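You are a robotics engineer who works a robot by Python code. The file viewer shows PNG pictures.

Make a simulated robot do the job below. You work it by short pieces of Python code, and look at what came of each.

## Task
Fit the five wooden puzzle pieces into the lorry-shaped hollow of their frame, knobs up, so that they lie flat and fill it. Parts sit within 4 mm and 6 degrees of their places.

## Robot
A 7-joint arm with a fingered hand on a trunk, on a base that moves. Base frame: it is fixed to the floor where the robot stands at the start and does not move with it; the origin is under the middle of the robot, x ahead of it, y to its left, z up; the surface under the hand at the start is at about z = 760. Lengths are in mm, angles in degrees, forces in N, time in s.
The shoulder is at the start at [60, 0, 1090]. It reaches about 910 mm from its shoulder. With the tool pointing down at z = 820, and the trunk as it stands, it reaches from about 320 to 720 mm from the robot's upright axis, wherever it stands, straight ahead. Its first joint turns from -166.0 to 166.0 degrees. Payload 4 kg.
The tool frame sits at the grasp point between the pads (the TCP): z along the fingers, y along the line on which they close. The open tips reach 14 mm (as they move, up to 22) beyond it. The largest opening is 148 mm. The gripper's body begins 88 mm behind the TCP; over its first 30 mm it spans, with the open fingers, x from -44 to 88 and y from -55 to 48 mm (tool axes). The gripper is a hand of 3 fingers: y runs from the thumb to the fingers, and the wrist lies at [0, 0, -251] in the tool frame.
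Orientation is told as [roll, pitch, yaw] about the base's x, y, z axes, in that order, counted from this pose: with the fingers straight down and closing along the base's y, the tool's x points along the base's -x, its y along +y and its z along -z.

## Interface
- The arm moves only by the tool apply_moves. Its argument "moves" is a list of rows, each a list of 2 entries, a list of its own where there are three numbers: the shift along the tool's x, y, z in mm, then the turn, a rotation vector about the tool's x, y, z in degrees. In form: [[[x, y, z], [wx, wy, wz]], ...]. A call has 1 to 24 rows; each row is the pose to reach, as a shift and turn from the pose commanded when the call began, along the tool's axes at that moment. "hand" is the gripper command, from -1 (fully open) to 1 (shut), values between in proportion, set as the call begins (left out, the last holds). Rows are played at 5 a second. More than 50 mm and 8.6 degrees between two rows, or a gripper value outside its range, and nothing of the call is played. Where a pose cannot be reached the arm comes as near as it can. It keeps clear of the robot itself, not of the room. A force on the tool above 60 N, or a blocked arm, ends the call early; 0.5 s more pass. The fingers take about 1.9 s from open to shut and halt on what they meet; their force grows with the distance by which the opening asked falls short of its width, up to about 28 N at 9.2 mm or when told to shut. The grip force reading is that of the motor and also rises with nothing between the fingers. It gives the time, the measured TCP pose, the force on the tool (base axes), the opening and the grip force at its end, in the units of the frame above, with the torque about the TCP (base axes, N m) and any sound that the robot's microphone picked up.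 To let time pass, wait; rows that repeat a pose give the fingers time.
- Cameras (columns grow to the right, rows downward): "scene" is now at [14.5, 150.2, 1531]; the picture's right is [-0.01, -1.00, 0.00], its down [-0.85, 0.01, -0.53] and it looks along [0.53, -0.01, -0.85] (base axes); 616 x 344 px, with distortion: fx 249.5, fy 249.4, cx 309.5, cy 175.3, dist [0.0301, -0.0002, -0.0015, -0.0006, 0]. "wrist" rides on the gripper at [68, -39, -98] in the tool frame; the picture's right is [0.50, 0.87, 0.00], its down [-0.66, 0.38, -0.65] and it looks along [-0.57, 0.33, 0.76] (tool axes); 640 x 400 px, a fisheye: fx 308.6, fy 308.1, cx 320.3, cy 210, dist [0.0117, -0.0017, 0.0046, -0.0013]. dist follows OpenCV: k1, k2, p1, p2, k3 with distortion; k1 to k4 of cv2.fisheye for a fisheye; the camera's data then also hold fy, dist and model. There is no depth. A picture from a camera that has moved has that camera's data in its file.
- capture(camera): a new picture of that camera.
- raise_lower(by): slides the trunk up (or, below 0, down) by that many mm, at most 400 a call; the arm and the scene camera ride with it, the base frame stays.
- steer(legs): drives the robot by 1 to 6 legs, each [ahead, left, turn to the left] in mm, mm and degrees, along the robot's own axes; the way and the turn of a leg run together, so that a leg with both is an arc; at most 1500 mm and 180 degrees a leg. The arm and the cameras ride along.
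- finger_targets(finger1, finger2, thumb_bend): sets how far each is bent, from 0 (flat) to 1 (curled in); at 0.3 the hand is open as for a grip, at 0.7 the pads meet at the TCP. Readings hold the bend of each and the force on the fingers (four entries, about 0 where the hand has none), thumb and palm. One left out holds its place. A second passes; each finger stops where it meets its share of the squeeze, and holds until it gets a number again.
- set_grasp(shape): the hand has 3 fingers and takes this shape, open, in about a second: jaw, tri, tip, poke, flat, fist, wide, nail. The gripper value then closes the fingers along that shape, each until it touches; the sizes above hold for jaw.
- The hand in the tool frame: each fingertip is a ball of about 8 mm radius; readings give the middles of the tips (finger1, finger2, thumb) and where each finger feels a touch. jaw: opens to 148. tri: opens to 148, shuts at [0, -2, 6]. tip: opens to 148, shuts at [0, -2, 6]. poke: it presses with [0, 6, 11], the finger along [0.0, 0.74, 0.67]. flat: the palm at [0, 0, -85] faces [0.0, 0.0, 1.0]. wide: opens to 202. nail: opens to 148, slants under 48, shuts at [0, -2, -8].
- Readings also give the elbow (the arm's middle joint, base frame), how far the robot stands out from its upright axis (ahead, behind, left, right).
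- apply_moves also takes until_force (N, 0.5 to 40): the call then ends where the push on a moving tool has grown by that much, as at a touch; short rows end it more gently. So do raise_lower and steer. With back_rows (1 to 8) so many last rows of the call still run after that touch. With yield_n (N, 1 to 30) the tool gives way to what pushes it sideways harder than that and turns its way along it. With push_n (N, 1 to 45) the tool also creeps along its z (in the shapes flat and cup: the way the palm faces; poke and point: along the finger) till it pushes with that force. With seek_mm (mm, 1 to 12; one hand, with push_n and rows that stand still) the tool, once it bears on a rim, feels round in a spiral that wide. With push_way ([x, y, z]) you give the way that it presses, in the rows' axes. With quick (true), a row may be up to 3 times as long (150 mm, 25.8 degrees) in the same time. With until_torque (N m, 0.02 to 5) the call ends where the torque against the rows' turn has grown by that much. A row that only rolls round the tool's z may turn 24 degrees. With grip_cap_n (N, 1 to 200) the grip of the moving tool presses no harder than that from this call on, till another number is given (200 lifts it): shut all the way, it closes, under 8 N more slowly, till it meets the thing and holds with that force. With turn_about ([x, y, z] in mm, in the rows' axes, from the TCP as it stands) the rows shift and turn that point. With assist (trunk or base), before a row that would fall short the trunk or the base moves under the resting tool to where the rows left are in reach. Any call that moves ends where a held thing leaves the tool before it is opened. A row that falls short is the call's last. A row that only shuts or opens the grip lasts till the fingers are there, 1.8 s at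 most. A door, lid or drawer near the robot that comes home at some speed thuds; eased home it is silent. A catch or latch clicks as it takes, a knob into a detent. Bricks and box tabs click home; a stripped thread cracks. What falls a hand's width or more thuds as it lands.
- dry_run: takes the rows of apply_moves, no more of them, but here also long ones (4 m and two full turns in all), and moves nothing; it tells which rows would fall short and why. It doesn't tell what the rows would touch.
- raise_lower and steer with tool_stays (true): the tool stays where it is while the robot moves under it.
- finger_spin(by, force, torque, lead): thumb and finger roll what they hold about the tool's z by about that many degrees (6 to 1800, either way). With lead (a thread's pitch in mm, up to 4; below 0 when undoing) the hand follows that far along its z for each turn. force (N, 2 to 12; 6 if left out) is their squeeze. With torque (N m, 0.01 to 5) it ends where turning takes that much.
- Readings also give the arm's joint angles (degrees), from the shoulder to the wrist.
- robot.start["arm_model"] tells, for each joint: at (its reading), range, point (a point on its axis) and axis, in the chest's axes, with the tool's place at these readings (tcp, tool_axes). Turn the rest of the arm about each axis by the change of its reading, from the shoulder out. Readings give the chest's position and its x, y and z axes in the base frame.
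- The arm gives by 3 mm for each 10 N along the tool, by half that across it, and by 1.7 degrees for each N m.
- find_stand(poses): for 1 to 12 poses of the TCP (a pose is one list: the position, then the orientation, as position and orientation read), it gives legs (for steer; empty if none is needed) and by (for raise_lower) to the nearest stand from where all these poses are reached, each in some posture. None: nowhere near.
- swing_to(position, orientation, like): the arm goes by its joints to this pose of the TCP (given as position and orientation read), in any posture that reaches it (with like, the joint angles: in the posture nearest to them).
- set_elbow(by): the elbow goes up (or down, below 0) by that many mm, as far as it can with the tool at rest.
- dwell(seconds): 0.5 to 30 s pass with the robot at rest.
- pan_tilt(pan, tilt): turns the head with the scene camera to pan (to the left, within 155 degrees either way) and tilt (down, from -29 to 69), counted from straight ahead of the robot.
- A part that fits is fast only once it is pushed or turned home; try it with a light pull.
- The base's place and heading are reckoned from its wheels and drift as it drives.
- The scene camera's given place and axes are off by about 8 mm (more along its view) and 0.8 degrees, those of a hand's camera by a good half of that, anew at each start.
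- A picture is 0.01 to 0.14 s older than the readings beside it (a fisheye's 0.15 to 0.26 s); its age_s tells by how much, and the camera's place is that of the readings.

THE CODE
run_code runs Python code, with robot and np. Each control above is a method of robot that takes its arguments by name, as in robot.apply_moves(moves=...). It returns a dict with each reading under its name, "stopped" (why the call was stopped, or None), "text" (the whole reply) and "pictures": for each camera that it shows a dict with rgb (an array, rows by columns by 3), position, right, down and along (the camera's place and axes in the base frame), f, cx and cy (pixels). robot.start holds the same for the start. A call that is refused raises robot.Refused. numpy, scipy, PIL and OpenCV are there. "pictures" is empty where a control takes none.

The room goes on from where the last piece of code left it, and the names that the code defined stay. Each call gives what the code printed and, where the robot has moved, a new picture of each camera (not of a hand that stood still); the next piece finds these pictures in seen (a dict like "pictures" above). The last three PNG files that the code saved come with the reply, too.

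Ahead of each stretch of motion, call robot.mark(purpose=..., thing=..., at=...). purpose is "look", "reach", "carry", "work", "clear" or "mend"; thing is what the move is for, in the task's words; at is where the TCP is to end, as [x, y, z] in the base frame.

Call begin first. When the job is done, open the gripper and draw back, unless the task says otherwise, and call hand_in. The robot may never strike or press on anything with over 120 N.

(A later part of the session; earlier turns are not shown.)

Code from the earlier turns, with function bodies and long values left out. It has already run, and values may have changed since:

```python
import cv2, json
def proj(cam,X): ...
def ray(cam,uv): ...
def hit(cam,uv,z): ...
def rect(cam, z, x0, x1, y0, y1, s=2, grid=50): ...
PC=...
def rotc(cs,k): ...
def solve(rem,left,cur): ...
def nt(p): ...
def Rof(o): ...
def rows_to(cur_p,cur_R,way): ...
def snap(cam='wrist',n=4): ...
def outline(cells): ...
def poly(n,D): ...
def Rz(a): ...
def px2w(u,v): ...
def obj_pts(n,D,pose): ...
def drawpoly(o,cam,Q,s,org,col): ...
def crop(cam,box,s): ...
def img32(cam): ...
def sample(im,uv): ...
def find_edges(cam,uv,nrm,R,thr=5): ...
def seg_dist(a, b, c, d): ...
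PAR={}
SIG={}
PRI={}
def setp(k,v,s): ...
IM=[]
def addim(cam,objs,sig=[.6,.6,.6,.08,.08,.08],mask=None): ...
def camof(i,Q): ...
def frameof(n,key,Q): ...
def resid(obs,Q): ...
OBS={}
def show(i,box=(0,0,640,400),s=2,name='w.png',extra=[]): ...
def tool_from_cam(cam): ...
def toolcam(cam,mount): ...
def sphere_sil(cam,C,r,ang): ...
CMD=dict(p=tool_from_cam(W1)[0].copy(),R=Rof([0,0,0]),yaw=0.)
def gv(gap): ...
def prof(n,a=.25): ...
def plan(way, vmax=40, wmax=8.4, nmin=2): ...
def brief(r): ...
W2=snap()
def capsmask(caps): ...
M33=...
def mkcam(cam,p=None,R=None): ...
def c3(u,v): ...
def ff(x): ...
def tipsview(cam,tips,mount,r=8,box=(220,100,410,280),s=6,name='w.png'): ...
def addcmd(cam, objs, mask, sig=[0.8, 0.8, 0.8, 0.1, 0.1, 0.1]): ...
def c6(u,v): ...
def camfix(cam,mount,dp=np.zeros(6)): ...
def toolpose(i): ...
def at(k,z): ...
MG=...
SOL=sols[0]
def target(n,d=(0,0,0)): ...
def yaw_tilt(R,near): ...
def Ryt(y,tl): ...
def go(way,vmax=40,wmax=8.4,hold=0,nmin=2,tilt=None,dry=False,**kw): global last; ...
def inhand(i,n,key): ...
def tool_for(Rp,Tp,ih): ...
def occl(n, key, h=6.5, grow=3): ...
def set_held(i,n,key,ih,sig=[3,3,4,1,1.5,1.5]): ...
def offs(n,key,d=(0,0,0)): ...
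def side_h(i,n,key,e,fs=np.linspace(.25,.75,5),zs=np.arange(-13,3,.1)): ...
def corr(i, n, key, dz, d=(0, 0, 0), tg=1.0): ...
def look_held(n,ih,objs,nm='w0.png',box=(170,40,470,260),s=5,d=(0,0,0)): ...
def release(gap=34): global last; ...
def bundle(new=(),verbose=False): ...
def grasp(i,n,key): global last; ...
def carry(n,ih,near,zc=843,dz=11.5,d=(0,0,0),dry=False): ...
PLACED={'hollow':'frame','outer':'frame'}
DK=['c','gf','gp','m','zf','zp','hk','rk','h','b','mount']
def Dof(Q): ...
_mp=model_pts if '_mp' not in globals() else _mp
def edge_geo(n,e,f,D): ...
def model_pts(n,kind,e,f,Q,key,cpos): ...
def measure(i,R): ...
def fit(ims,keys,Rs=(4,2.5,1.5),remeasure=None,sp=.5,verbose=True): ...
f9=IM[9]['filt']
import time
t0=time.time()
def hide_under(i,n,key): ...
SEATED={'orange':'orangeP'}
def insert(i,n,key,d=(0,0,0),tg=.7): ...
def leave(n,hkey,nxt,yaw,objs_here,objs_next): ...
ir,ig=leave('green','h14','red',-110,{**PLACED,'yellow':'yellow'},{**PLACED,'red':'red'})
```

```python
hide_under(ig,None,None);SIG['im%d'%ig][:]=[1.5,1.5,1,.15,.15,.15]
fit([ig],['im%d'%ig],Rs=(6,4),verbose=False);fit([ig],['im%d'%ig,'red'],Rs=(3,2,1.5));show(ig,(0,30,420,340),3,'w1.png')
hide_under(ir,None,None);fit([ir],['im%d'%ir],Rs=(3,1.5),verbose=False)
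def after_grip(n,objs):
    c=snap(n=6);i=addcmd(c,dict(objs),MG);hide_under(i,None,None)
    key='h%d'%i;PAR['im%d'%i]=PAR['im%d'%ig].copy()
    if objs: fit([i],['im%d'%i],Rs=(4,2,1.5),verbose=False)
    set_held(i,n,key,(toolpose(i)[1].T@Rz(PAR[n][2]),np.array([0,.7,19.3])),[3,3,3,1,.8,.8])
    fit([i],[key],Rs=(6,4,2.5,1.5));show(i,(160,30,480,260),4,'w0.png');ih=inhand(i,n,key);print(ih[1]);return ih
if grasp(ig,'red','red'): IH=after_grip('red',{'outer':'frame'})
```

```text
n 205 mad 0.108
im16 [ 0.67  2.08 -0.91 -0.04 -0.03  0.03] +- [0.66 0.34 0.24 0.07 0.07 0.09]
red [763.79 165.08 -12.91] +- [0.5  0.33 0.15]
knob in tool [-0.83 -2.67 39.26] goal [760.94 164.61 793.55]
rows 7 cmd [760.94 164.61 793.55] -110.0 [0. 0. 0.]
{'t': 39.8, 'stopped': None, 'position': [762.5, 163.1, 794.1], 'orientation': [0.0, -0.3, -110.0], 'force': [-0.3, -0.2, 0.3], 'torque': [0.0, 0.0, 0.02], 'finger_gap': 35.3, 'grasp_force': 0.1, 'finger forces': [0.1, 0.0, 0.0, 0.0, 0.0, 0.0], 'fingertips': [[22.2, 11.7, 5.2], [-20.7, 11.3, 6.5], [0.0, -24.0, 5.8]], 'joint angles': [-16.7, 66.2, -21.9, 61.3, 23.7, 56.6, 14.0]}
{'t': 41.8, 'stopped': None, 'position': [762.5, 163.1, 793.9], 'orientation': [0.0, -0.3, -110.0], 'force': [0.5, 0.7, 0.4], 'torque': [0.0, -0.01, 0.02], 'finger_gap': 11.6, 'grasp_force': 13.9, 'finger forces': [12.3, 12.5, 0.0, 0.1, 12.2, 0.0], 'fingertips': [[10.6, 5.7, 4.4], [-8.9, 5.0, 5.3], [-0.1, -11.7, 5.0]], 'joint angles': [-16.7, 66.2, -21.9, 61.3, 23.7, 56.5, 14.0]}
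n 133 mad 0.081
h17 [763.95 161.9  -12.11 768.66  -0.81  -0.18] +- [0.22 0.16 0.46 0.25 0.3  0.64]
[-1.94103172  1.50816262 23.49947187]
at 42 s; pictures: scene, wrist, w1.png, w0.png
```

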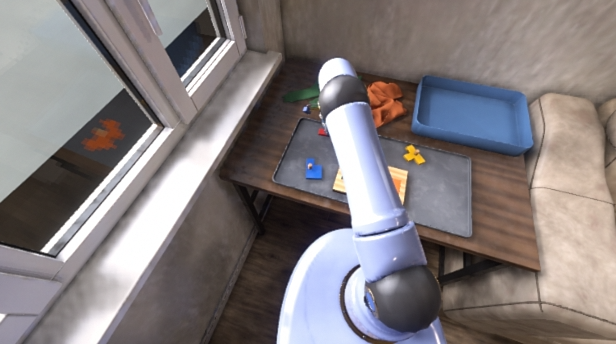

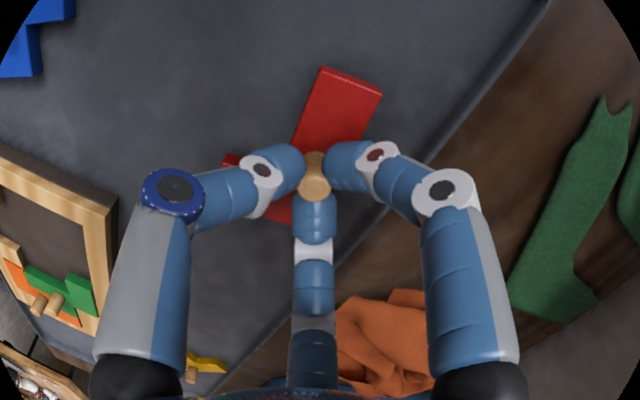

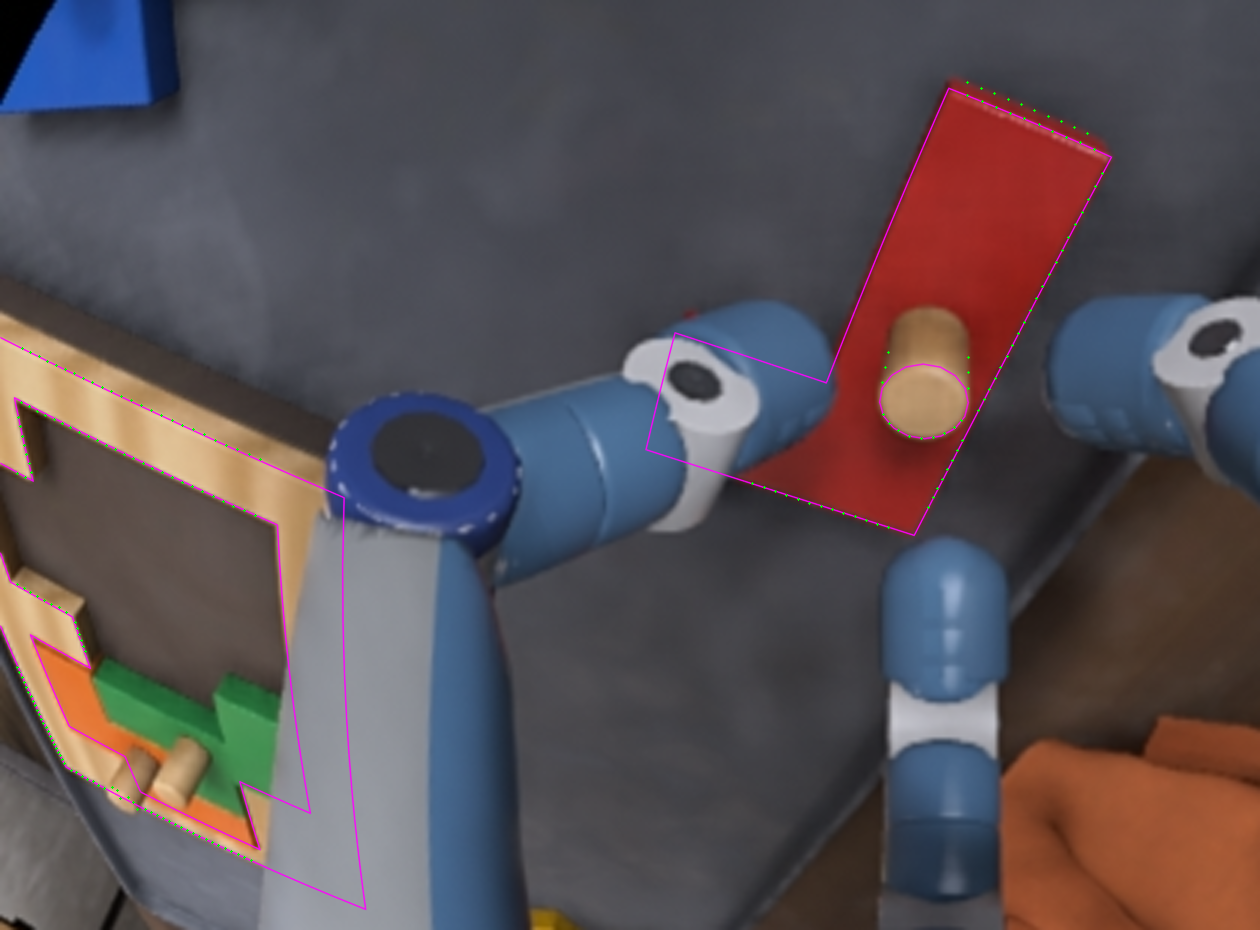

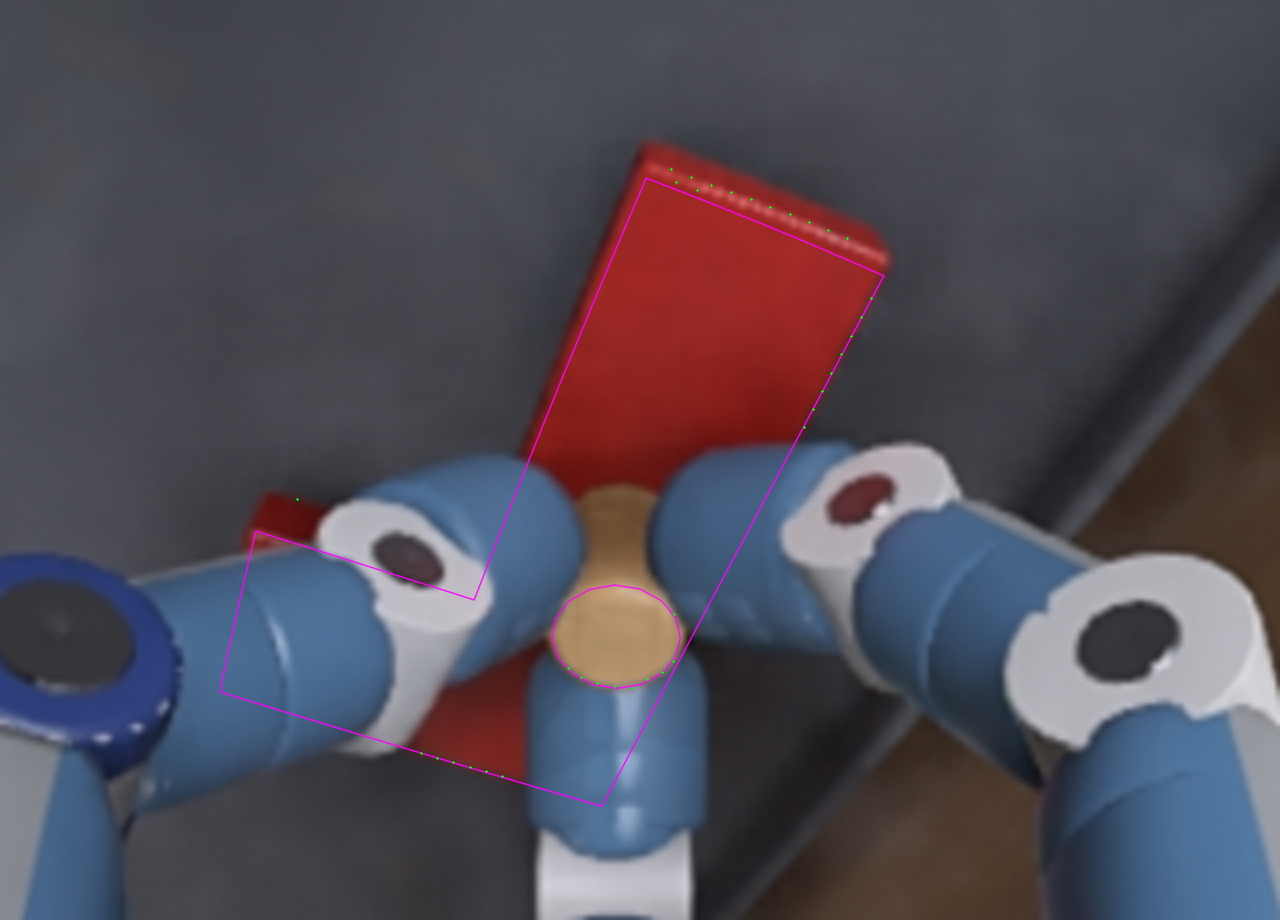

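```python
def measure(i,R):
    I=IM[i];cam=camof(i,PAR);obs=[];D=Dof(PAR);cp=cam['position'];knobs={}
    for n,key in {**I.get('seated',{}),**I['objs']}.items():
        if n in PC: Rr,T=frameof(n,key,PAR);knobs[n]=(T,T+Rr[:,2]*D['hk'])
    for n,key in I['objs'].items():
        q=poly(n,D);e=[];f=[]
        Rr,T=frameof(n,key,PAR);mmpp=np.linalg.norm(T-cp)/308
        for j in range(len(q)):
            L=np.linalg.norm(q[(j+1)%len(q)]-q[j]);mg=max(1.8,2.8*mmpp);ff=np.linspace(mg/L,1-mg/L,max(2,int(L/max(1.5 if n in PC else 2.5,3*mmpp))))
            e+=[j]*len(ff);f+=list(ff)
        e=np.array(e);f=np.array(f);X,tv,no=edge_geo(n,e,f,D);cl=Rr.T@(cp-T);v=cl-X
        side=(v*no).sum(1)/v[:,2]*D['h']/mmpp*.8
        s=side<0.3;c_=side>(4 if n in PC else 3)
        parts=[('sil',e[s],f[s]),('top',e[c_],f[c_])]
        if n in PC and not key.endswith('P') and not I.get('nobot'):
            Xb=X[:,:2]+v[:,:2]*(D['h']/(v[:,2]+D['h']))[:,None];dd=np.abs(((Xb-X[:,:2])*no[:,:2]).sum(1))
            vis=(np.array([cv2.pointPolygonTest(q.astype(np.float32),tuple(map(float,p)),True) for p in Xb])<-np.minimum(1,dd*.9))&(side>=.3)
            parts.append(('bot',e[vis],f[vis]))
        if n in PC:
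            parts.append(('ktop',np.zeros(13,int),np.linspace(1.7,2*np.pi-1.7,13)))
            parts.append(('kside',np.array([1,1,1,-1,-1,-1]),np.array([.3,.55,.8]*2)))
        for kind,e,f in parts:
            if len(e)==0: continue
            X,tv=model_pts(n,kind,e,f,PAR,key,cp);uv=proj(cam,X);tg=proj(cam,X+tv*.1)-uv;tg/=np.linalg.norm(tg,axis=1,keepdims=True)
            nr=np.c_[tg[:,1],-tg[:,0]]
            ok=(uv[:,0]>5)&(uv[:,0]<634)&(uv[:,1]>5)&(uv[:,1]<394)&(np.hypot(uv[:,0]-320,uv[:,1]-205)<320)
            for m,(a,b) in knobs.items():
                if kind[0]!='k' or m!=n: ok&=seg_dist(cp,X,a,b)>D['rk']+2.5*mmpp
            if I['mask'] is not None:
                ui=np.clip(np.round(uv).astype(int),0,[639,399]);mk=I['mask'][ui[:,1],ui[:,0]]==0
                if I['mask'] is MG and key[0]=='h' and n in PC:
                    near=np.hypot(uv[:,0]-316,uv[:,1]-192)<22
                    mk=np.where(near,kind=='ktop',mk)
                ok&=mk
            if 'filt' in I: ok&=I['filt'](n,kind,e,X,uv,cp)
            if not ok.any(): continue
            e,f,uv,nr=e[ok],f[ok],uv[ok],nr[ok]
            d,st=find_edges(cam,uv,nr,R);ok=~np.isnan(d);wt=.3 if(kind=='top' and n in PC) else 1.
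            if ok.any(): obs.append((i,n,key,kind,e[ok],f[ok],uv[ok]+nr[ok]*d[ok,None],nr[ok]*wt))
    return obs
IM[9]['nobot']=True
i=17;key='h17'
set_held(i,'red',key,(toolpose(i)[1].T@Rz(PAR['red'][2]),np.array([-.1,.3,19.8])),[1,1,2,.3,.3,.3]);show(i,(160,30,480,260),4,'w1.png')
fit([i],[key],Rs=(3,2,1.5));SIG[key][:]=[2,2,2,1,1,1];fit([i],[key],Rs=(1.5,));show(i,(160,30,480,260),4,'w0.png');IH=inhand(i,'red',key);print(IH[1])
```

```text
n 179 mad 0.095
h17 [764.27 164.84 -11.4  772.    -0.36  -0.31] +- [0.08 0.08 0.2  0.15 0.17 0.25]
n 179 mad 0.114
h17 [764.2  164.8  -11.14 771.86  -1.    -1.6 ] +- [0.07 0.09 0.21 0.18 0.21 0.32]
[ 0.85129233  0.75924423 20.29033337]
at 42 s; pictures: w1.png, w0.png
```

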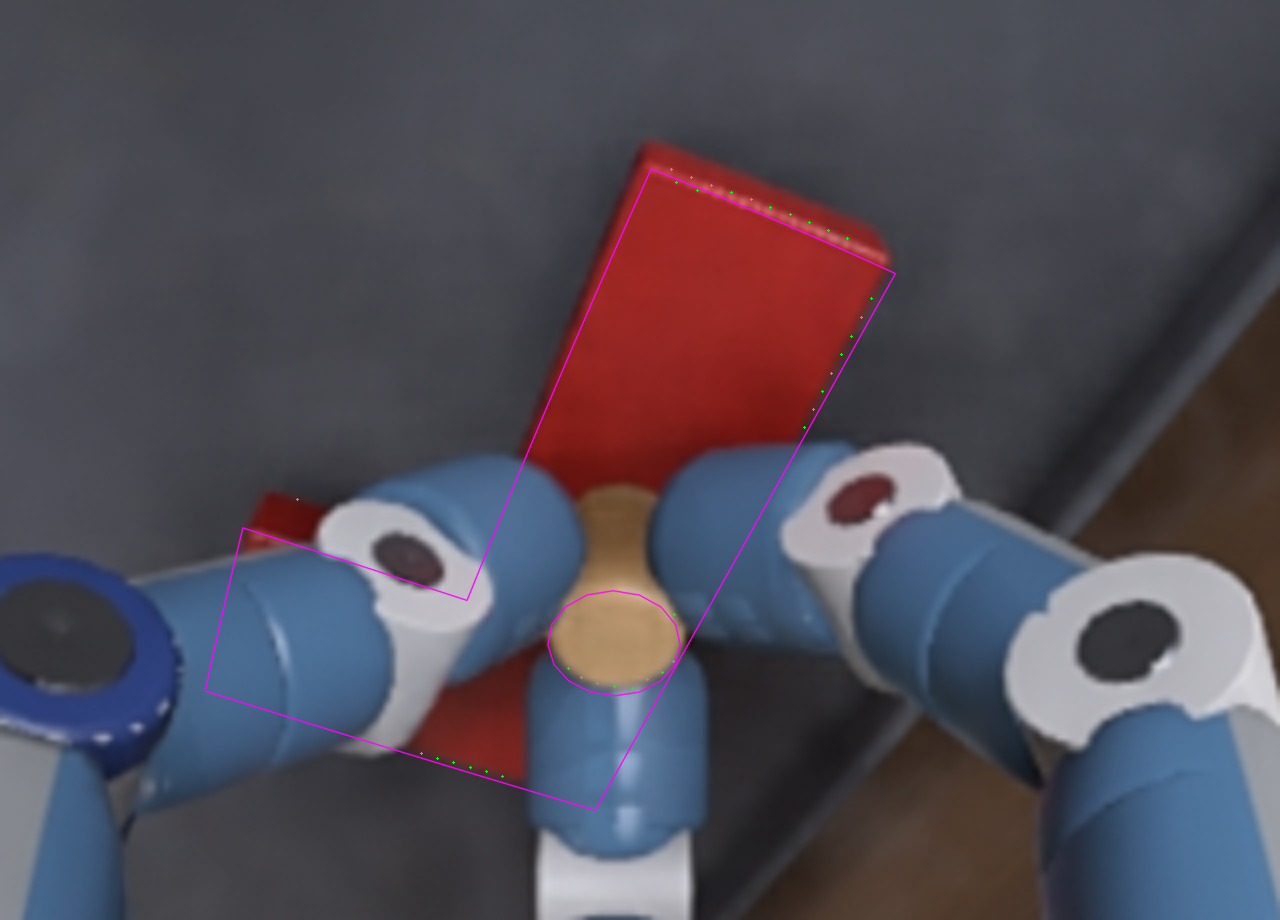

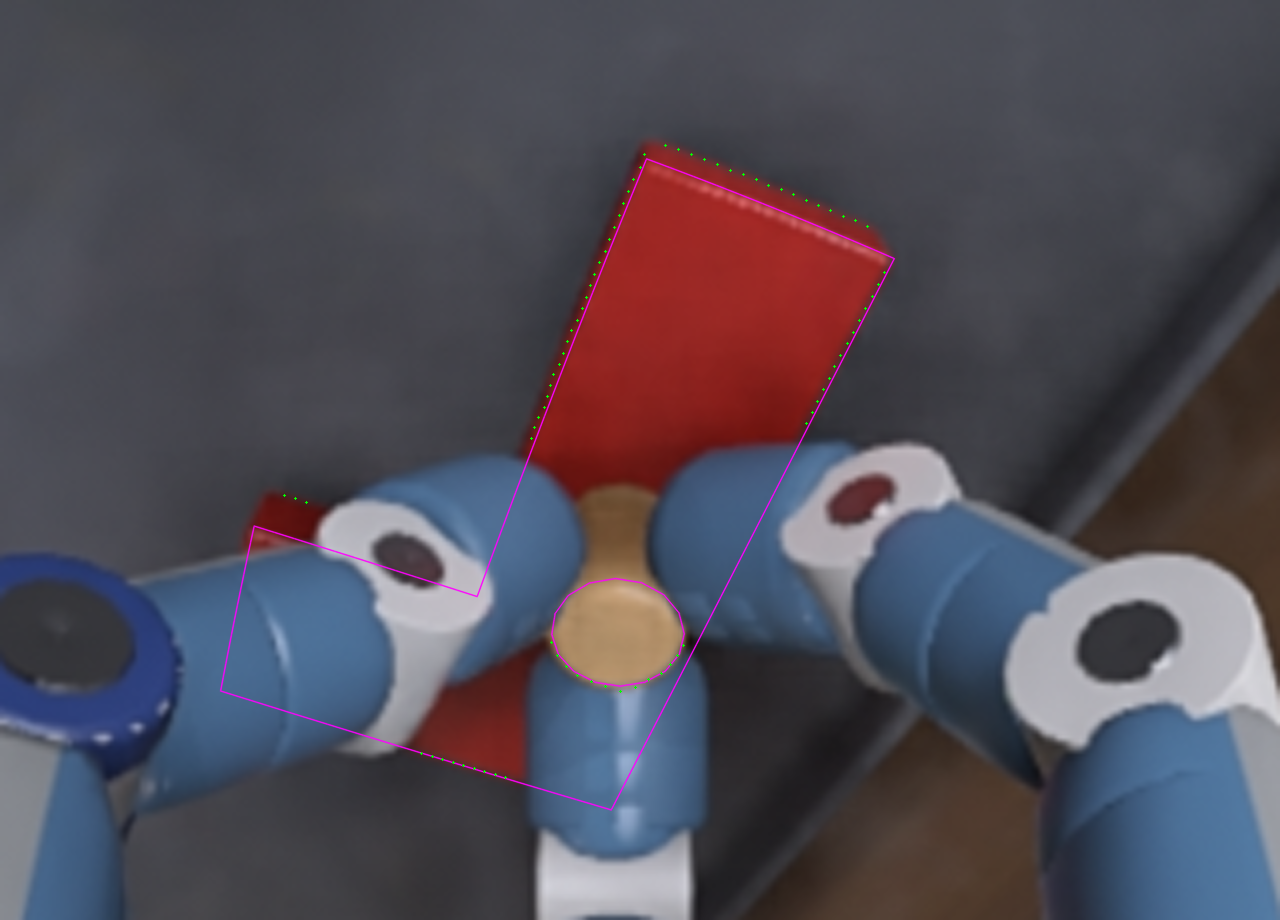

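```python
SIG[key][:]=[2,2,2,.5,.3,.3];fit([17],[key],Rs=(1.5,),verbose=False);IH=inhand(17,'red',key)
def look_held(n,ih,objs,nm='w0.png',box=(170,40,470,260),s=5,d=(0,0,0),sig=[1,1,2,.4,.5,.5]):
    c=snap(n=6);i=addcmd(c,objs,MG,[1.2,1.2,1,.12,.12,.15]);key='h%d'%i;IM[i]['seated']=dict(SEATED);set_held(i,n,key,ih);hide_under(i,n,key)
    del IM[i]['objs'][n];fit([i],['im%d'%i],Rs=(6,4,2.5),verbose=False);set_held(i,n,key,ih,sig);hide_under(i,n,key)
    print('with the earlier in-hand pose',*offs(n,key,d))
    fit([i],['im%d'%i,key],Rs=(2.5,2,1.5),verbose=False)
    print('im',i,'offset',*offs(n,key,d),'inhand',inhand(i,n,key)[1].round(2),'tool-cmd',(toolpose(i)[0]-CMD['p']).round(2));show(i,box,s,nm);return i,key
carry('red',IH,-27,zc=838,dz=12.5)
i,key=look_held('red',IH,{**PLACED},box=(150,20,490,280),s=4)
```

```text
[582.58165342 108.68536204 804.09147383] -26.80739926011998 [-0.36978429  0.20241327  0.        ]
rows 17 cmd [582.58 108.69 816.59] -26.81 [0. 0. 0.]
{'t': 45.3, 'stopped': None, 'position': [583.4, 109.2, 816.8], 'orientation': [-0.1, -0.1, -26.8], 'force': [0.2, -0.1, -0.4], 'torque': [0.01, 0.01, 0.03], 'finger_gap': 11.6, 'grasp_force': 13.8, 'finger forces': [11.9, 12.1, 0.0, 0.0, 12.4, 0.1], 'fingertips': [[10.6, 5.7, 4.4], [-10.2, 5.3, 5.2], [-0.1, -11.7, 5.0]], 'joint angles': [-4.8, 37.7, -4.5, 113.8, 5.4, 28.7, -66.7]}
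with the earlier in-hand pose [ 0.4   1.01 11.39] [ 0.29 -0.09 -0.29]
im 18 offset [ 0.36  1.25 11.69] [ 1.    0.12 -0.23] inhand [ 0.94  0.98 19.93] tool-cmd [ 0.7   0.89 -1.14]
at 45 s; pictures: scene, wrist, w0.png
```

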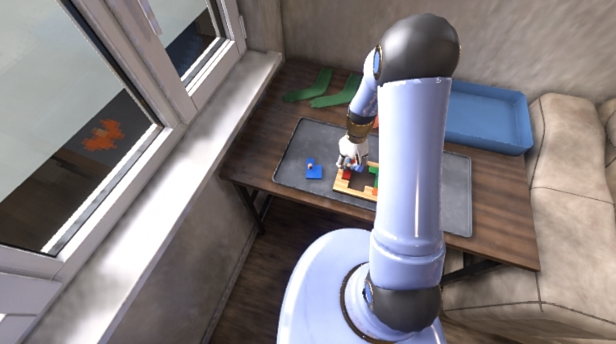

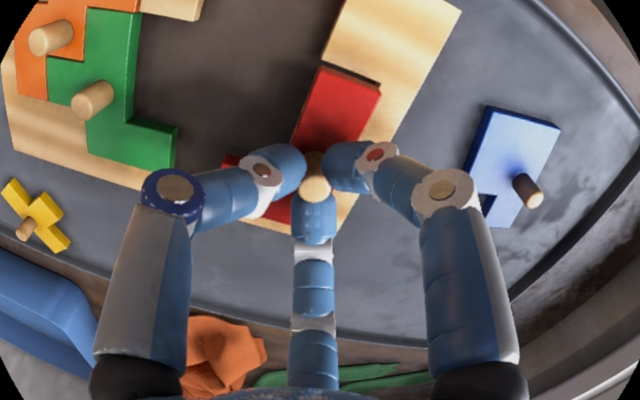

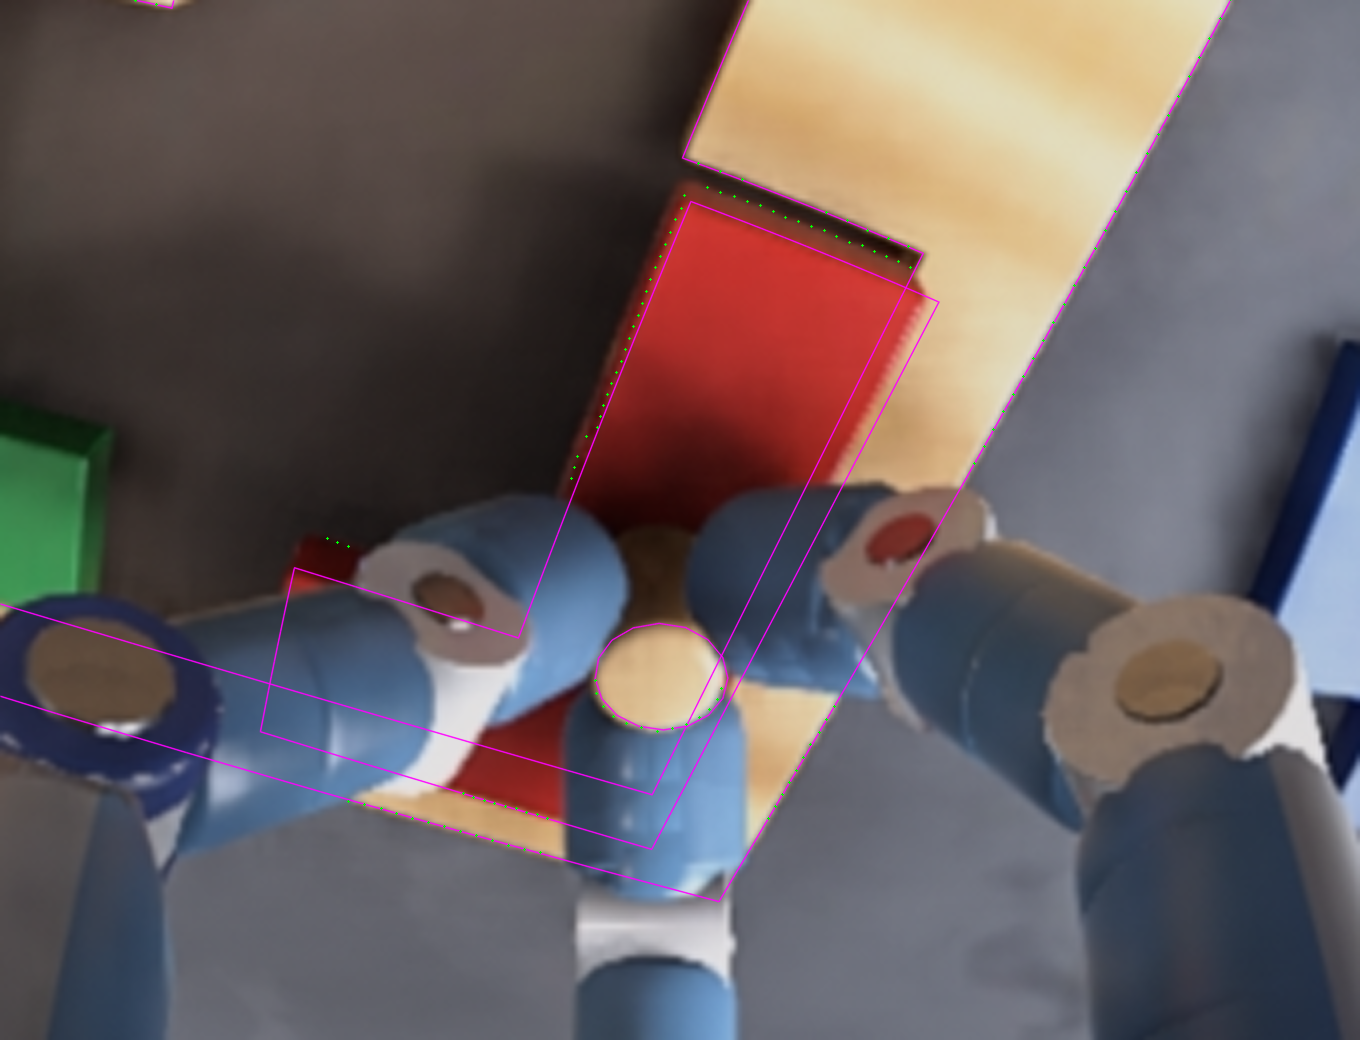

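```python
def profiles(i,n,key,es,name='p.png'):
    cam=camof(i,PAR);rows=[]
    for kind,e,f0,f1 in es:
        f=np.linspace(f0,f1,15);X,tv=model_pts(n,kind,np.full(15,e),f,PAR,key,cam['position']);uv=proj(cam,X);tg=proj(cam,X+tv*.1)-uv;tg/=np.linalg.norm(tg,axis=1,keepdims=True);nr=np.c_[tg[:,1],-tg[:,0]]
        ts=np.arange(-5,5.1,1.);pr=sample(img32(cam),uv[:,None]+nr[:,None]*ts[None,:,None]).mean(0)
        print(i,kind,e,uv.mean(0).round(),nr.mean(0).round(2));print(pr.T.round().astype(int))
print(poly('red',Dof(PAR)).round())
for j in(17,18):
    print([(o[3],np.unique(o[4]).tolist()) for o in OBS[j] if o[1]=='red'])
    profiles(j,'red','h%d'%j,[('bot',4,.5,.9),('sil',2,.65,.9)] if False else [])
```

```text
[[-42. -42.]
 [ 13. -42.]
 [ 13.  42.]
 [-13.  42.]
 [-13. -15.]
 [-42. -15.]]
[('sil', [0, 1]), ('bot', [2, 3, 4]), ('ktop', [0])]
[('sil', [0]), ('bot', [2, 3, 4]), ('ktop', [0])]
at 45 s; pictures: none, as the robot has not moved
```

```python
for j in(17,18): profiles(j,'red','h%d'%j,[('bot',3,.1,.5),('sil',1,.78,.95),('bot',2,.2,.8),('sil',0,.45,.65)])
profiles(16,'red','red',[('bot',3,.1,.5),('sil',1,.6,.95)])
```

```text
17 bot 3 [308.  99.] [0.93 0.37]
[[ 55  55  57  62  73  97 127 146 153 154 153]
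 [ 57  56  53  46  35  31  35  38  38  38  38]
 [ 63  62  60  51  38  32  33  35  35  34  34]]
17 sil 1 [372. 117.] [-0.89 -0.46]
[[ 56  56  56  57  63  77  99 122 139 145 146]
 [ 56  57  57  57  55  50  43  37  36  35  35]
 [ 62  63  63  63  60  54  44  35  32  32  32]]
17 bot 2 [351.  76.] [-0.37  0.93]
[[ 60  59  58  61  75 100 121 133 138 145 167]
 [ 61  60  59  56  53  49  44  40  38  42  60]
 [ 68  67  66  63  58  52  45  39  37  42  61]]
17 sil 0 [268. 219.] [ 0.28 -0.96]
[[ 51  50  51  54  65  83 101 110 113 113 113]
 [ 50  49  49  48  48  50  52  52  53  54  56]
 [ 55  54  54  53  51  51  51  51  51  52  54]]
18 bot 3 [309.  99.] [0.93 0.37]
[[ 30  38  57  78  96 122 152 168 171 171 170]
 [ 21  22  29  33  30  35  45  47  46  44  44]
 [ 20  20  25  28  26  31  41  43  41  40  39]]
18 sil 1 [372. 118.] [-0.89 -0.46]
[[204 203 202 202 202 205 210 212 208 199 189]
 [167 166 165 165 165 165 159 139 110  79  56]
 [122 120 119 119 119 120 119 110  93  70  50]]
18 bot 2 [352.  76.] [-0.38  0.93]
[[145  78  45  45  58  86 114 125 133 145 164]
 [119  59  30  28  33  46  59  61  60  57  53]
 [ 93  43  22  23  26  36  45  45  44  42  40]]
18 sil 0 [269. 219.] [ 0.29 -0.96]
[[202 201 201 200 191 166 147 146 151 155 154]
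 [161 160 159 156 139 102  69  61  65  71  73]
 [113 112 112 112 102  77  56  56  62  68  71]]
16 bot 3 [303.  85.] [0.92 0.39]
[[ 63  62  62  64  68  75  97 130 152 159 160]
 [ 65  64  63  62  55  41  33  37  41  41  41]
 [ 72  71  70  68  60  44  33  34  38  37  36]]
16 sil 1 [353. 115.] [-0.89 -0.47]
[[ 54  54  55  60  75  99 125 141 147 148 149]
 [ 55  55  54  52  47  41  38  36  35  35  35]
 [ 61  61  60  57  51  42  35  32  30  30  31]]
at 45 s; pictures: none, as the robot has not moved
```

```python
def manual(i,n,key,kind,e,f0,f1,t,N=10):
    cam=camof(i,PAR);f=np.linspace(f0,f1,N);ee=np.full(N,e);X,tv=model_pts(n,kind,ee,f,PAR,key,cam['position']);uv=proj(cam,X);tg=proj(cam,X+tv*.1)-uv;tg/=np.linalg.norm(tg,axis=1,keepdims=True);nr=np.c_[tg[:,1],-tg[:,0]]
    return (i,n,key,kind,ee,f,uv+nr*t,nr)
profiles(18,'red','h18',[('bot',5,.03,.15)])
new=[manual(18,'red','h18','bot',3,.1,.5,-2.3,14),manual(18,'red','h18','sil',1,.78,.95,1.1,10)]
ob=[]
for o in OBS[18]:
    if o[1]=='red' and o[3]=='bot':
        k=o[4]!=3;o=(*o[:4],o[4][k],o[5][k],o[6][k],o[7][k])
    ob.append(o)
OBS[18]=ob+new
fit([18],['im18','h18'],Rs=(3,2),remeasure=[]);print(offs('red','h18'),inhand(18,'red','h18')[1]);profiles(18,'red','h18',[('bot',5,.03,.15)])
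show(18,(205,50,395,240),6,'w0.png')
```

```text
18 bot 5 [227. 156.] [0.97 0.23]
[[37 43 50 49 50 51 50 47 45 45 45]
 [30 30 28 19 14 12 11 10 10 10 11]
 [29 29 27 18 12 11 10  8  8  8  9]]
n 188 mad 0.078
im18 [ 0.32  0.85 -1.08  0.04  0.05 -0.3 ] +- [0.16 0.16 0.14 0.05 0.07 0.04]
h18 [582.55 110.13  71.6  795.74  -0.09   0.55] +- [0.1  0.12 0.26 0.17 0.32 0.21]
(array([ 0.26,  0.47, 11.92]), array([-0.26,  0.5 , -0.23])) [ 0.92380852  0.19252125 19.68866663]
18 bot 5 [225. 156.] [0.98 0.22]
[[37 36 38 44 52 53 52 54 53 50 48]
 [32 31 30 29 28 20 13 11 11 10  9]
 [31 30 29 29 27 19 11 10  9  8  7]]
at 45 s; pictures: w0.png
```

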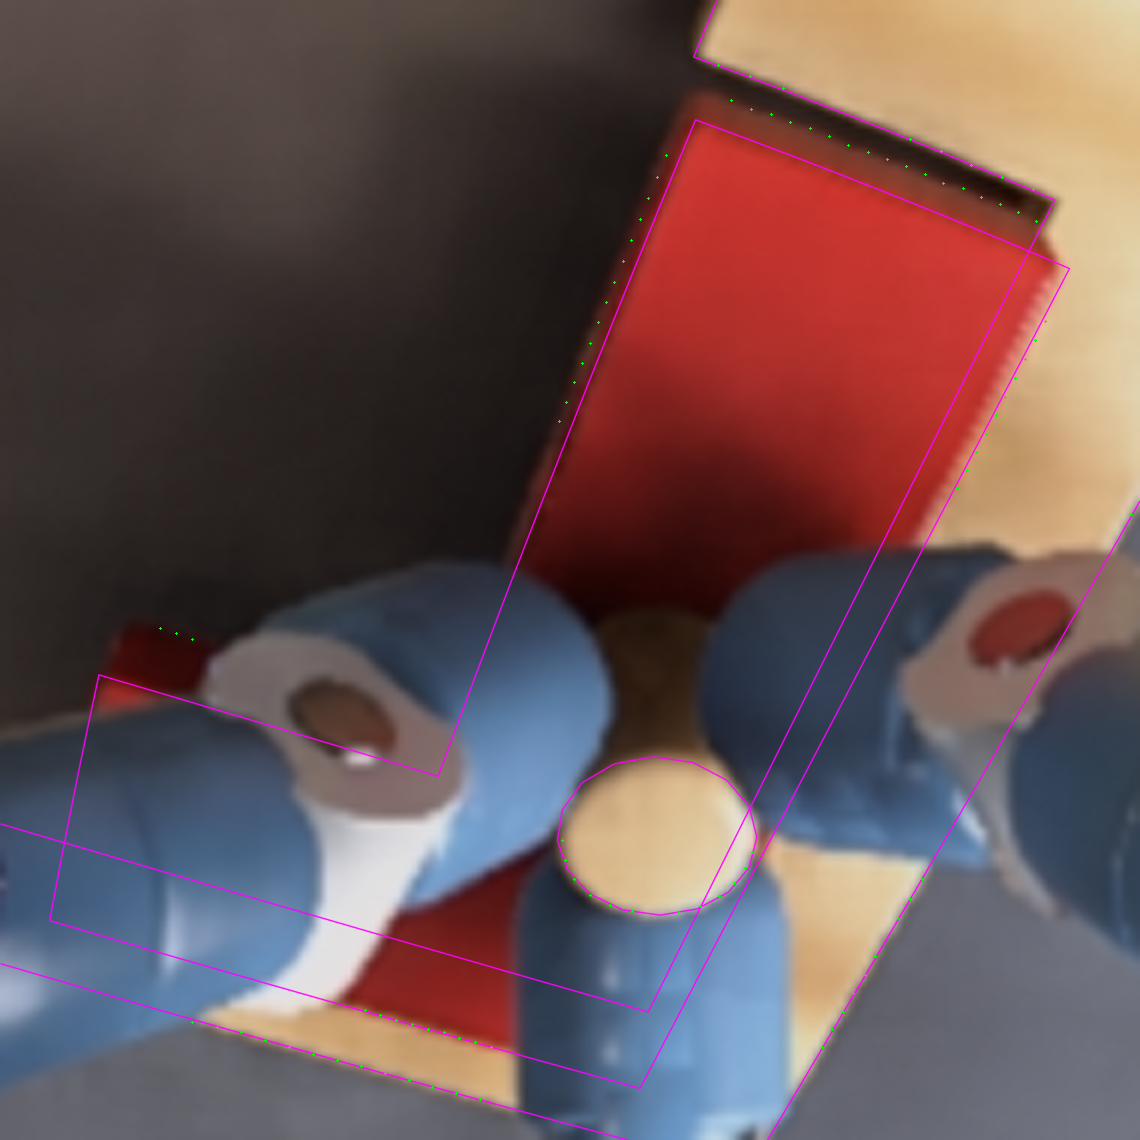

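```python
w2,tl=corr(18,'red','h18',0.7,(.1,.25,0),.3);print(np.round(w2,2),CMD['p'])
go([w2],tilt=tl,vmax=2.8,hold=2,until_force=5)
def check_held(n,ih,objs,box=(150,20,490,280),s=4):
    c=snap(n=6);i=addcmd(c,dict(objs),MG,[1.2,1.2,1,.12,.12,.15]);key='h%d'%i;IM[i]['seated']=dict(SEATED);set_held(i,n,key,ih);hide_under(i,n,key)
    del IM[i]['objs'][n];fit([i],['im%d'%i],Rs=(5,3,1.5),verbose=False);set_held(i,n,key,ih);print('im',i,*offs(n,key));show(i,box,s,'w0.png');del IM[i]['objs'][n];return i,key
i,key=check_held('red',inhand(18,'red','h18'),{**PLACED})
```

```text
[582.31 108.52 805.37 -26.58] [582.58165342 108.68536204 816.59147383]
rows 8 cmd [582.31 108.52 805.37] -26.58 [ 0.03 -0.17  0.  ]
{'t': 47.1, 'stopped': None, 'position': [582.8, 109.6, 806.2], 'orientation': [-0.1, -0.1, -26.9], 'force': [-0.4, 0.2, 3.5], 'torque': [0.02, -0.02, 0.04], 'finger_gap': 11.7, 'grasp_force': 13.4, 'finger forces': [12.3, 12.5, 0.0, 0.0, 13.0, 0.0], 'fingertips': [[10.6, 5.7, 4.4], [-10.2, 5.3, 5.2], [-0.1, -11.7, 5.0]], 'joint angles': [-4.5, 39.2, -4.2, 113.7, 5.5, 27.3, -66.7]}
im 19 [-0.06  0.35  1.79] [-0.29  0.51 -0.08]
at 47 s; pictures: scene, wrist, w0.png
```

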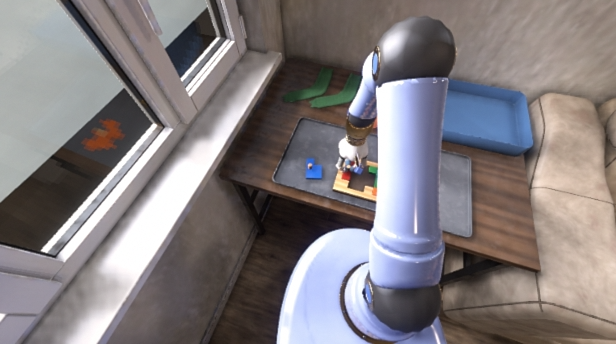

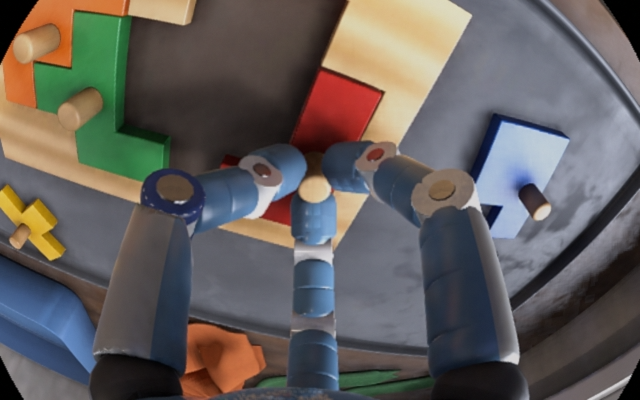

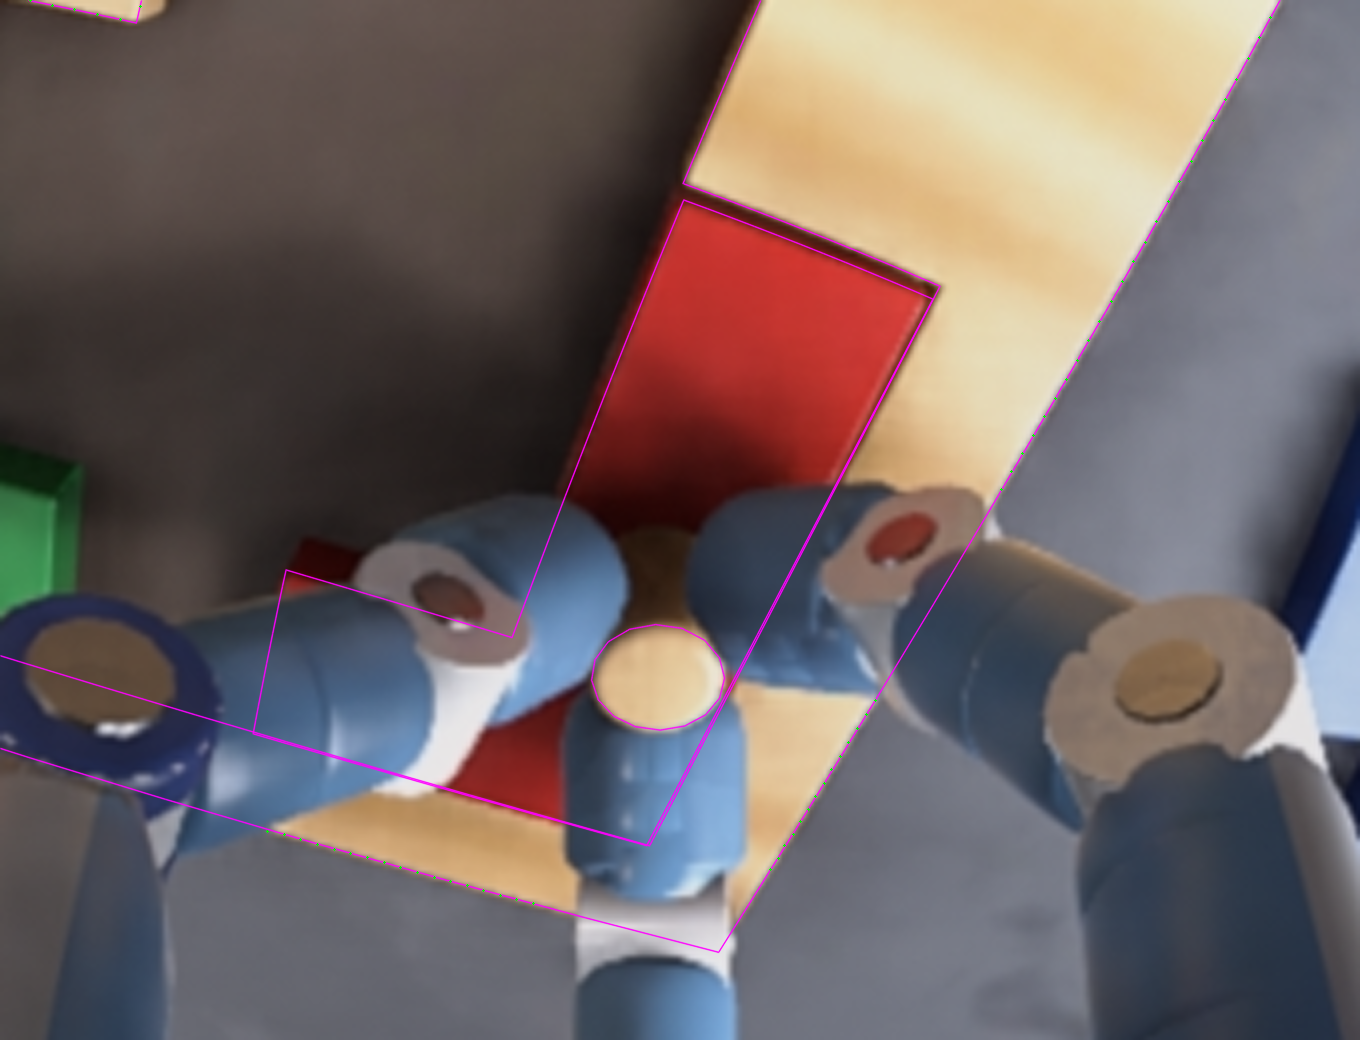

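```python
tc=toolcam(W2,PAR['mount'])
for nm,uv,x in(('open distal',(231,157),10),('open mid',(141,181),14),('grip distal',(262,170),10),('grip mid',(174,190),14)):
    d=ray(tc,[uv])[0];print(nm,(tc['position']+d*(x-tc['position'][0])/d[0]).round(1))
for n in SOL: print(n,target(n)[1].round(1))
```

```text
open distal [ 10.  -35.2 -16.6]
open mid [ 14.  -53.1 -46.6]
grip distal [ 10.  -24.1 -16.2]
grip mid [ 14.  -44.8 -44.9]
red [582.2 109.8 783.8]
yellow [564.6  56.3 783.8]
green [547.1   2.8 783.8]
orange [511.6 -15.1 783.8]
blue [537.9  65.1 783.8]
at 47 s; pictures: none, as the robot has not moved
```

```python
ir,ig=leave('red','h19','blue',-8,{**PLACED},{**PLACED,'blue':'blue'})
```

```text
{'t': 48.5, 'stopped': None, 'position': [583.5, 109.1, 805.4], 'orientation': [-0.1, -0.1, -26.9], 'force': [0.6, 0.3, 0.8], 'torque': [0.01, 0.0, -0.02], 'finger_gap': 35.1, 'grasp_force': 0.1, 'finger forces': [0.0, 0.1, 0.0, 0.0, 0.0, 0.1], 'fingertips': [[21.5, 12.0, 6.1], [-20.8, 12.3, 6.5], [0.6, -25.2, 5.4]], 'joint angles': [-4.5, 39.3, -4.2, 113.7, 5.5, 27.2, -66.8]}
rows 11 cmd [599.   243.25 813.  ] -8.0 [0. 0. 0.]
{'t': 50.8, 'stopped': None, 'position': [599.6, 243.6, 811.9], 'orientation': [0.0, 0.0, -8.4], 'force': [0.6, -0.6, 0.1], 'torque': [-0.03, 0.0, 0.01], 'finger_gap': 35.1, 'grasp_force': 0.1, 'finger forces': [0.0, 0.0, 0.0, 0.0, 0.1, 0.0], 'fingertips': [[21.5, 12.0, 6.1], [-20.8, 12.3, 6.5], [0.6, -25.2, 5.4]], 'joint angles': [-17.8, 42.3, 0.3, 104.8, -0.5, 33.0, -63.1]}
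at 51 s; pictures: scene, wrist, w0.png
```

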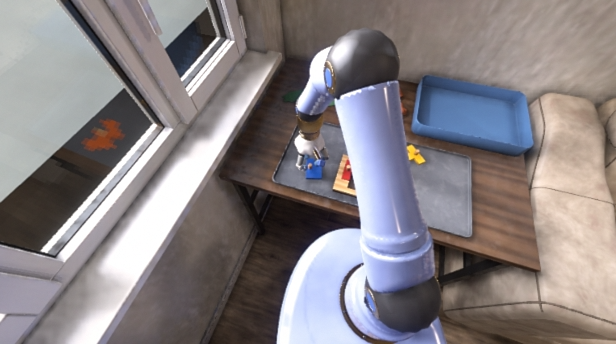

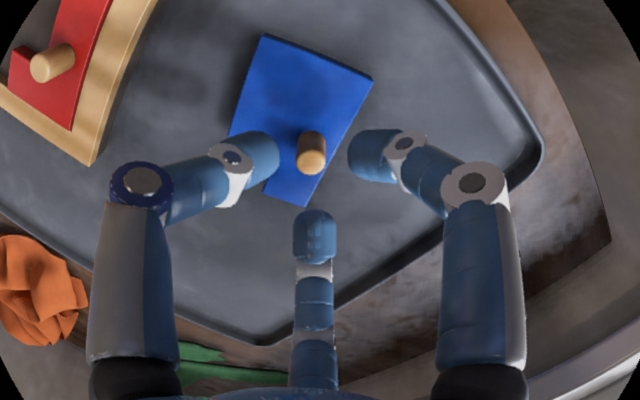

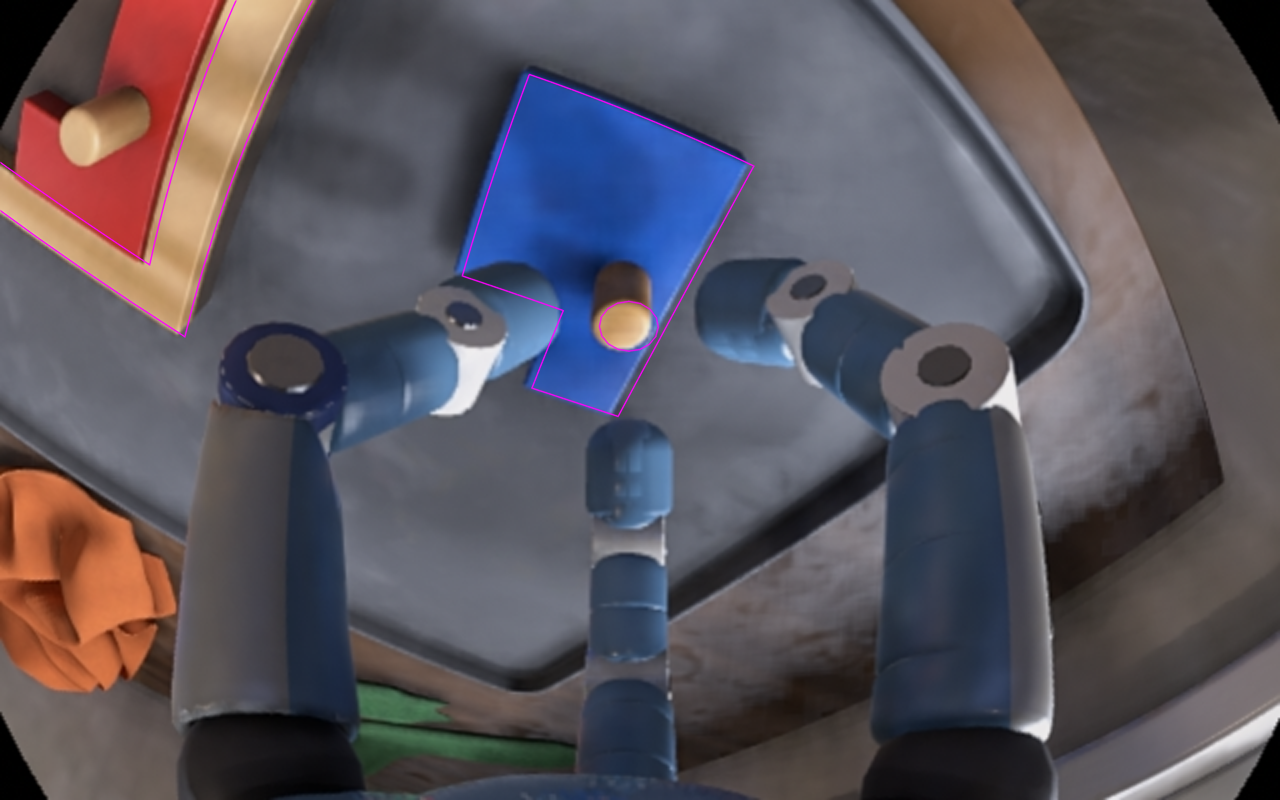

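```python
hide_under(ig,None,None);SIG['im%d'%ig][:]=[1.5,1.5,1,.15,.15,.15];IM[ig]['seated']=dict(SEATED)
fit([ig],['im%d'%ig],Rs=(5,3),verbose=False);fit([ig],['im%d'%ig,'blue'],Rs=(2.5,2,1.5))
hide_under(ir,None,None);IM[ir]['seated']=dict(SEATED);fit([ir],['im%d'%ir],Rs=(3,1.5),verbose=False)
def after_grip(n,objs):
    c=snap(n=6);i=addcmd(c,dict(objs),MG);hide_under(i,None,None);IM[i]['seated']=dict(SEATED)
    key='h%d'%i;PAR['im%d'%i]=PAR['im%d'%ig].copy()
    if objs: fit([i],['im%d'%i],Rs=(4,2,1.5),verbose=False)
    set_held(i,n,key,(toolpose(i)[1].T@Rz(PAR[n][2]),np.array([.4,.5,19.6])),[1,1,2,.3,.3,.3])
    fit([i],[key],Rs=(4,2.5,1.5));show(i,(160,20,480,260),4,'w0.png');ih=inhand(i,n,key);print(ih[1]);return ih
if grasp(ig,'blue','blue'): IH=after_grip('blue',{'outer':'frame'})
```

```text
n 205 mad 0.101
im21 [-1.38 -0.75 -0.48  0.01 -0.13  0.07] +- [0.57 0.45 0.22 0.11 0.12 0.08]
blue [599.58 240.77  -2.33] +- [0.4  0.22 0.12]
knob in tool [-1.46 -1.63 39.64] goal [600.26 240.19 793.16]
rows 7 cmd [600.26 240.19 793.16] -8.0 [0. 0. 0.]
{'t': 52.6, 'stopped': None, 'position': [601.9, 240.1, 792.1], 'orientation': [0.0, 0.0, -8.5], 'force': [0.4, 0.4, 0.2], 'torque': [-0.03, -0.02, 0.0], 'finger_gap': 35.1, 'grasp_force': 0.0, 'finger forces': [0.0, 0.0, 0.1, 0.1, 0.0, 0.0], 'fingertips': [[21.5, 12.0, 6.1], [-20.8, 12.3, 6.5], [0.6, -25.2, 5.4]], 'joint angles': [-17.1, 45.0, 0.4, 104.2, -0.7, 30.8, -63.5]}
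{'t': 54.6, 'stopped': None, 'position': [602.0, 240.1, 792.1], 'orientation': [0.0, 0.0, -8.5], 'force': [-0.1, 0.5, 0.9], 'torque': [0.01, 0.01, 0.01], 'finger_gap': 13.2, 'grasp_force': 10.4, 'finger forces': [8.0, 7.5, 0.0, 0.0, 8.0, 0.1], 'fingertips': [[11.0, 6.1, 5.5], [-9.8, 4.2, 4.4], [0.6, -14.0, 5.2]], 'joint angles': [-17.1, 45.0, 0.4, 104.2, -0.7, 30.8, -63.5]}
n 170 mad 0.079
h22 [599.92 238.31  -3.37 773.17  -0.04  -0.4 ] +- [0.06 0.05 0.11 0.13 0.23 0.22]
[-0.00636326 -0.34602432 18.75361953]
at 55 s; pictures: scene, wrist, w0.png
```

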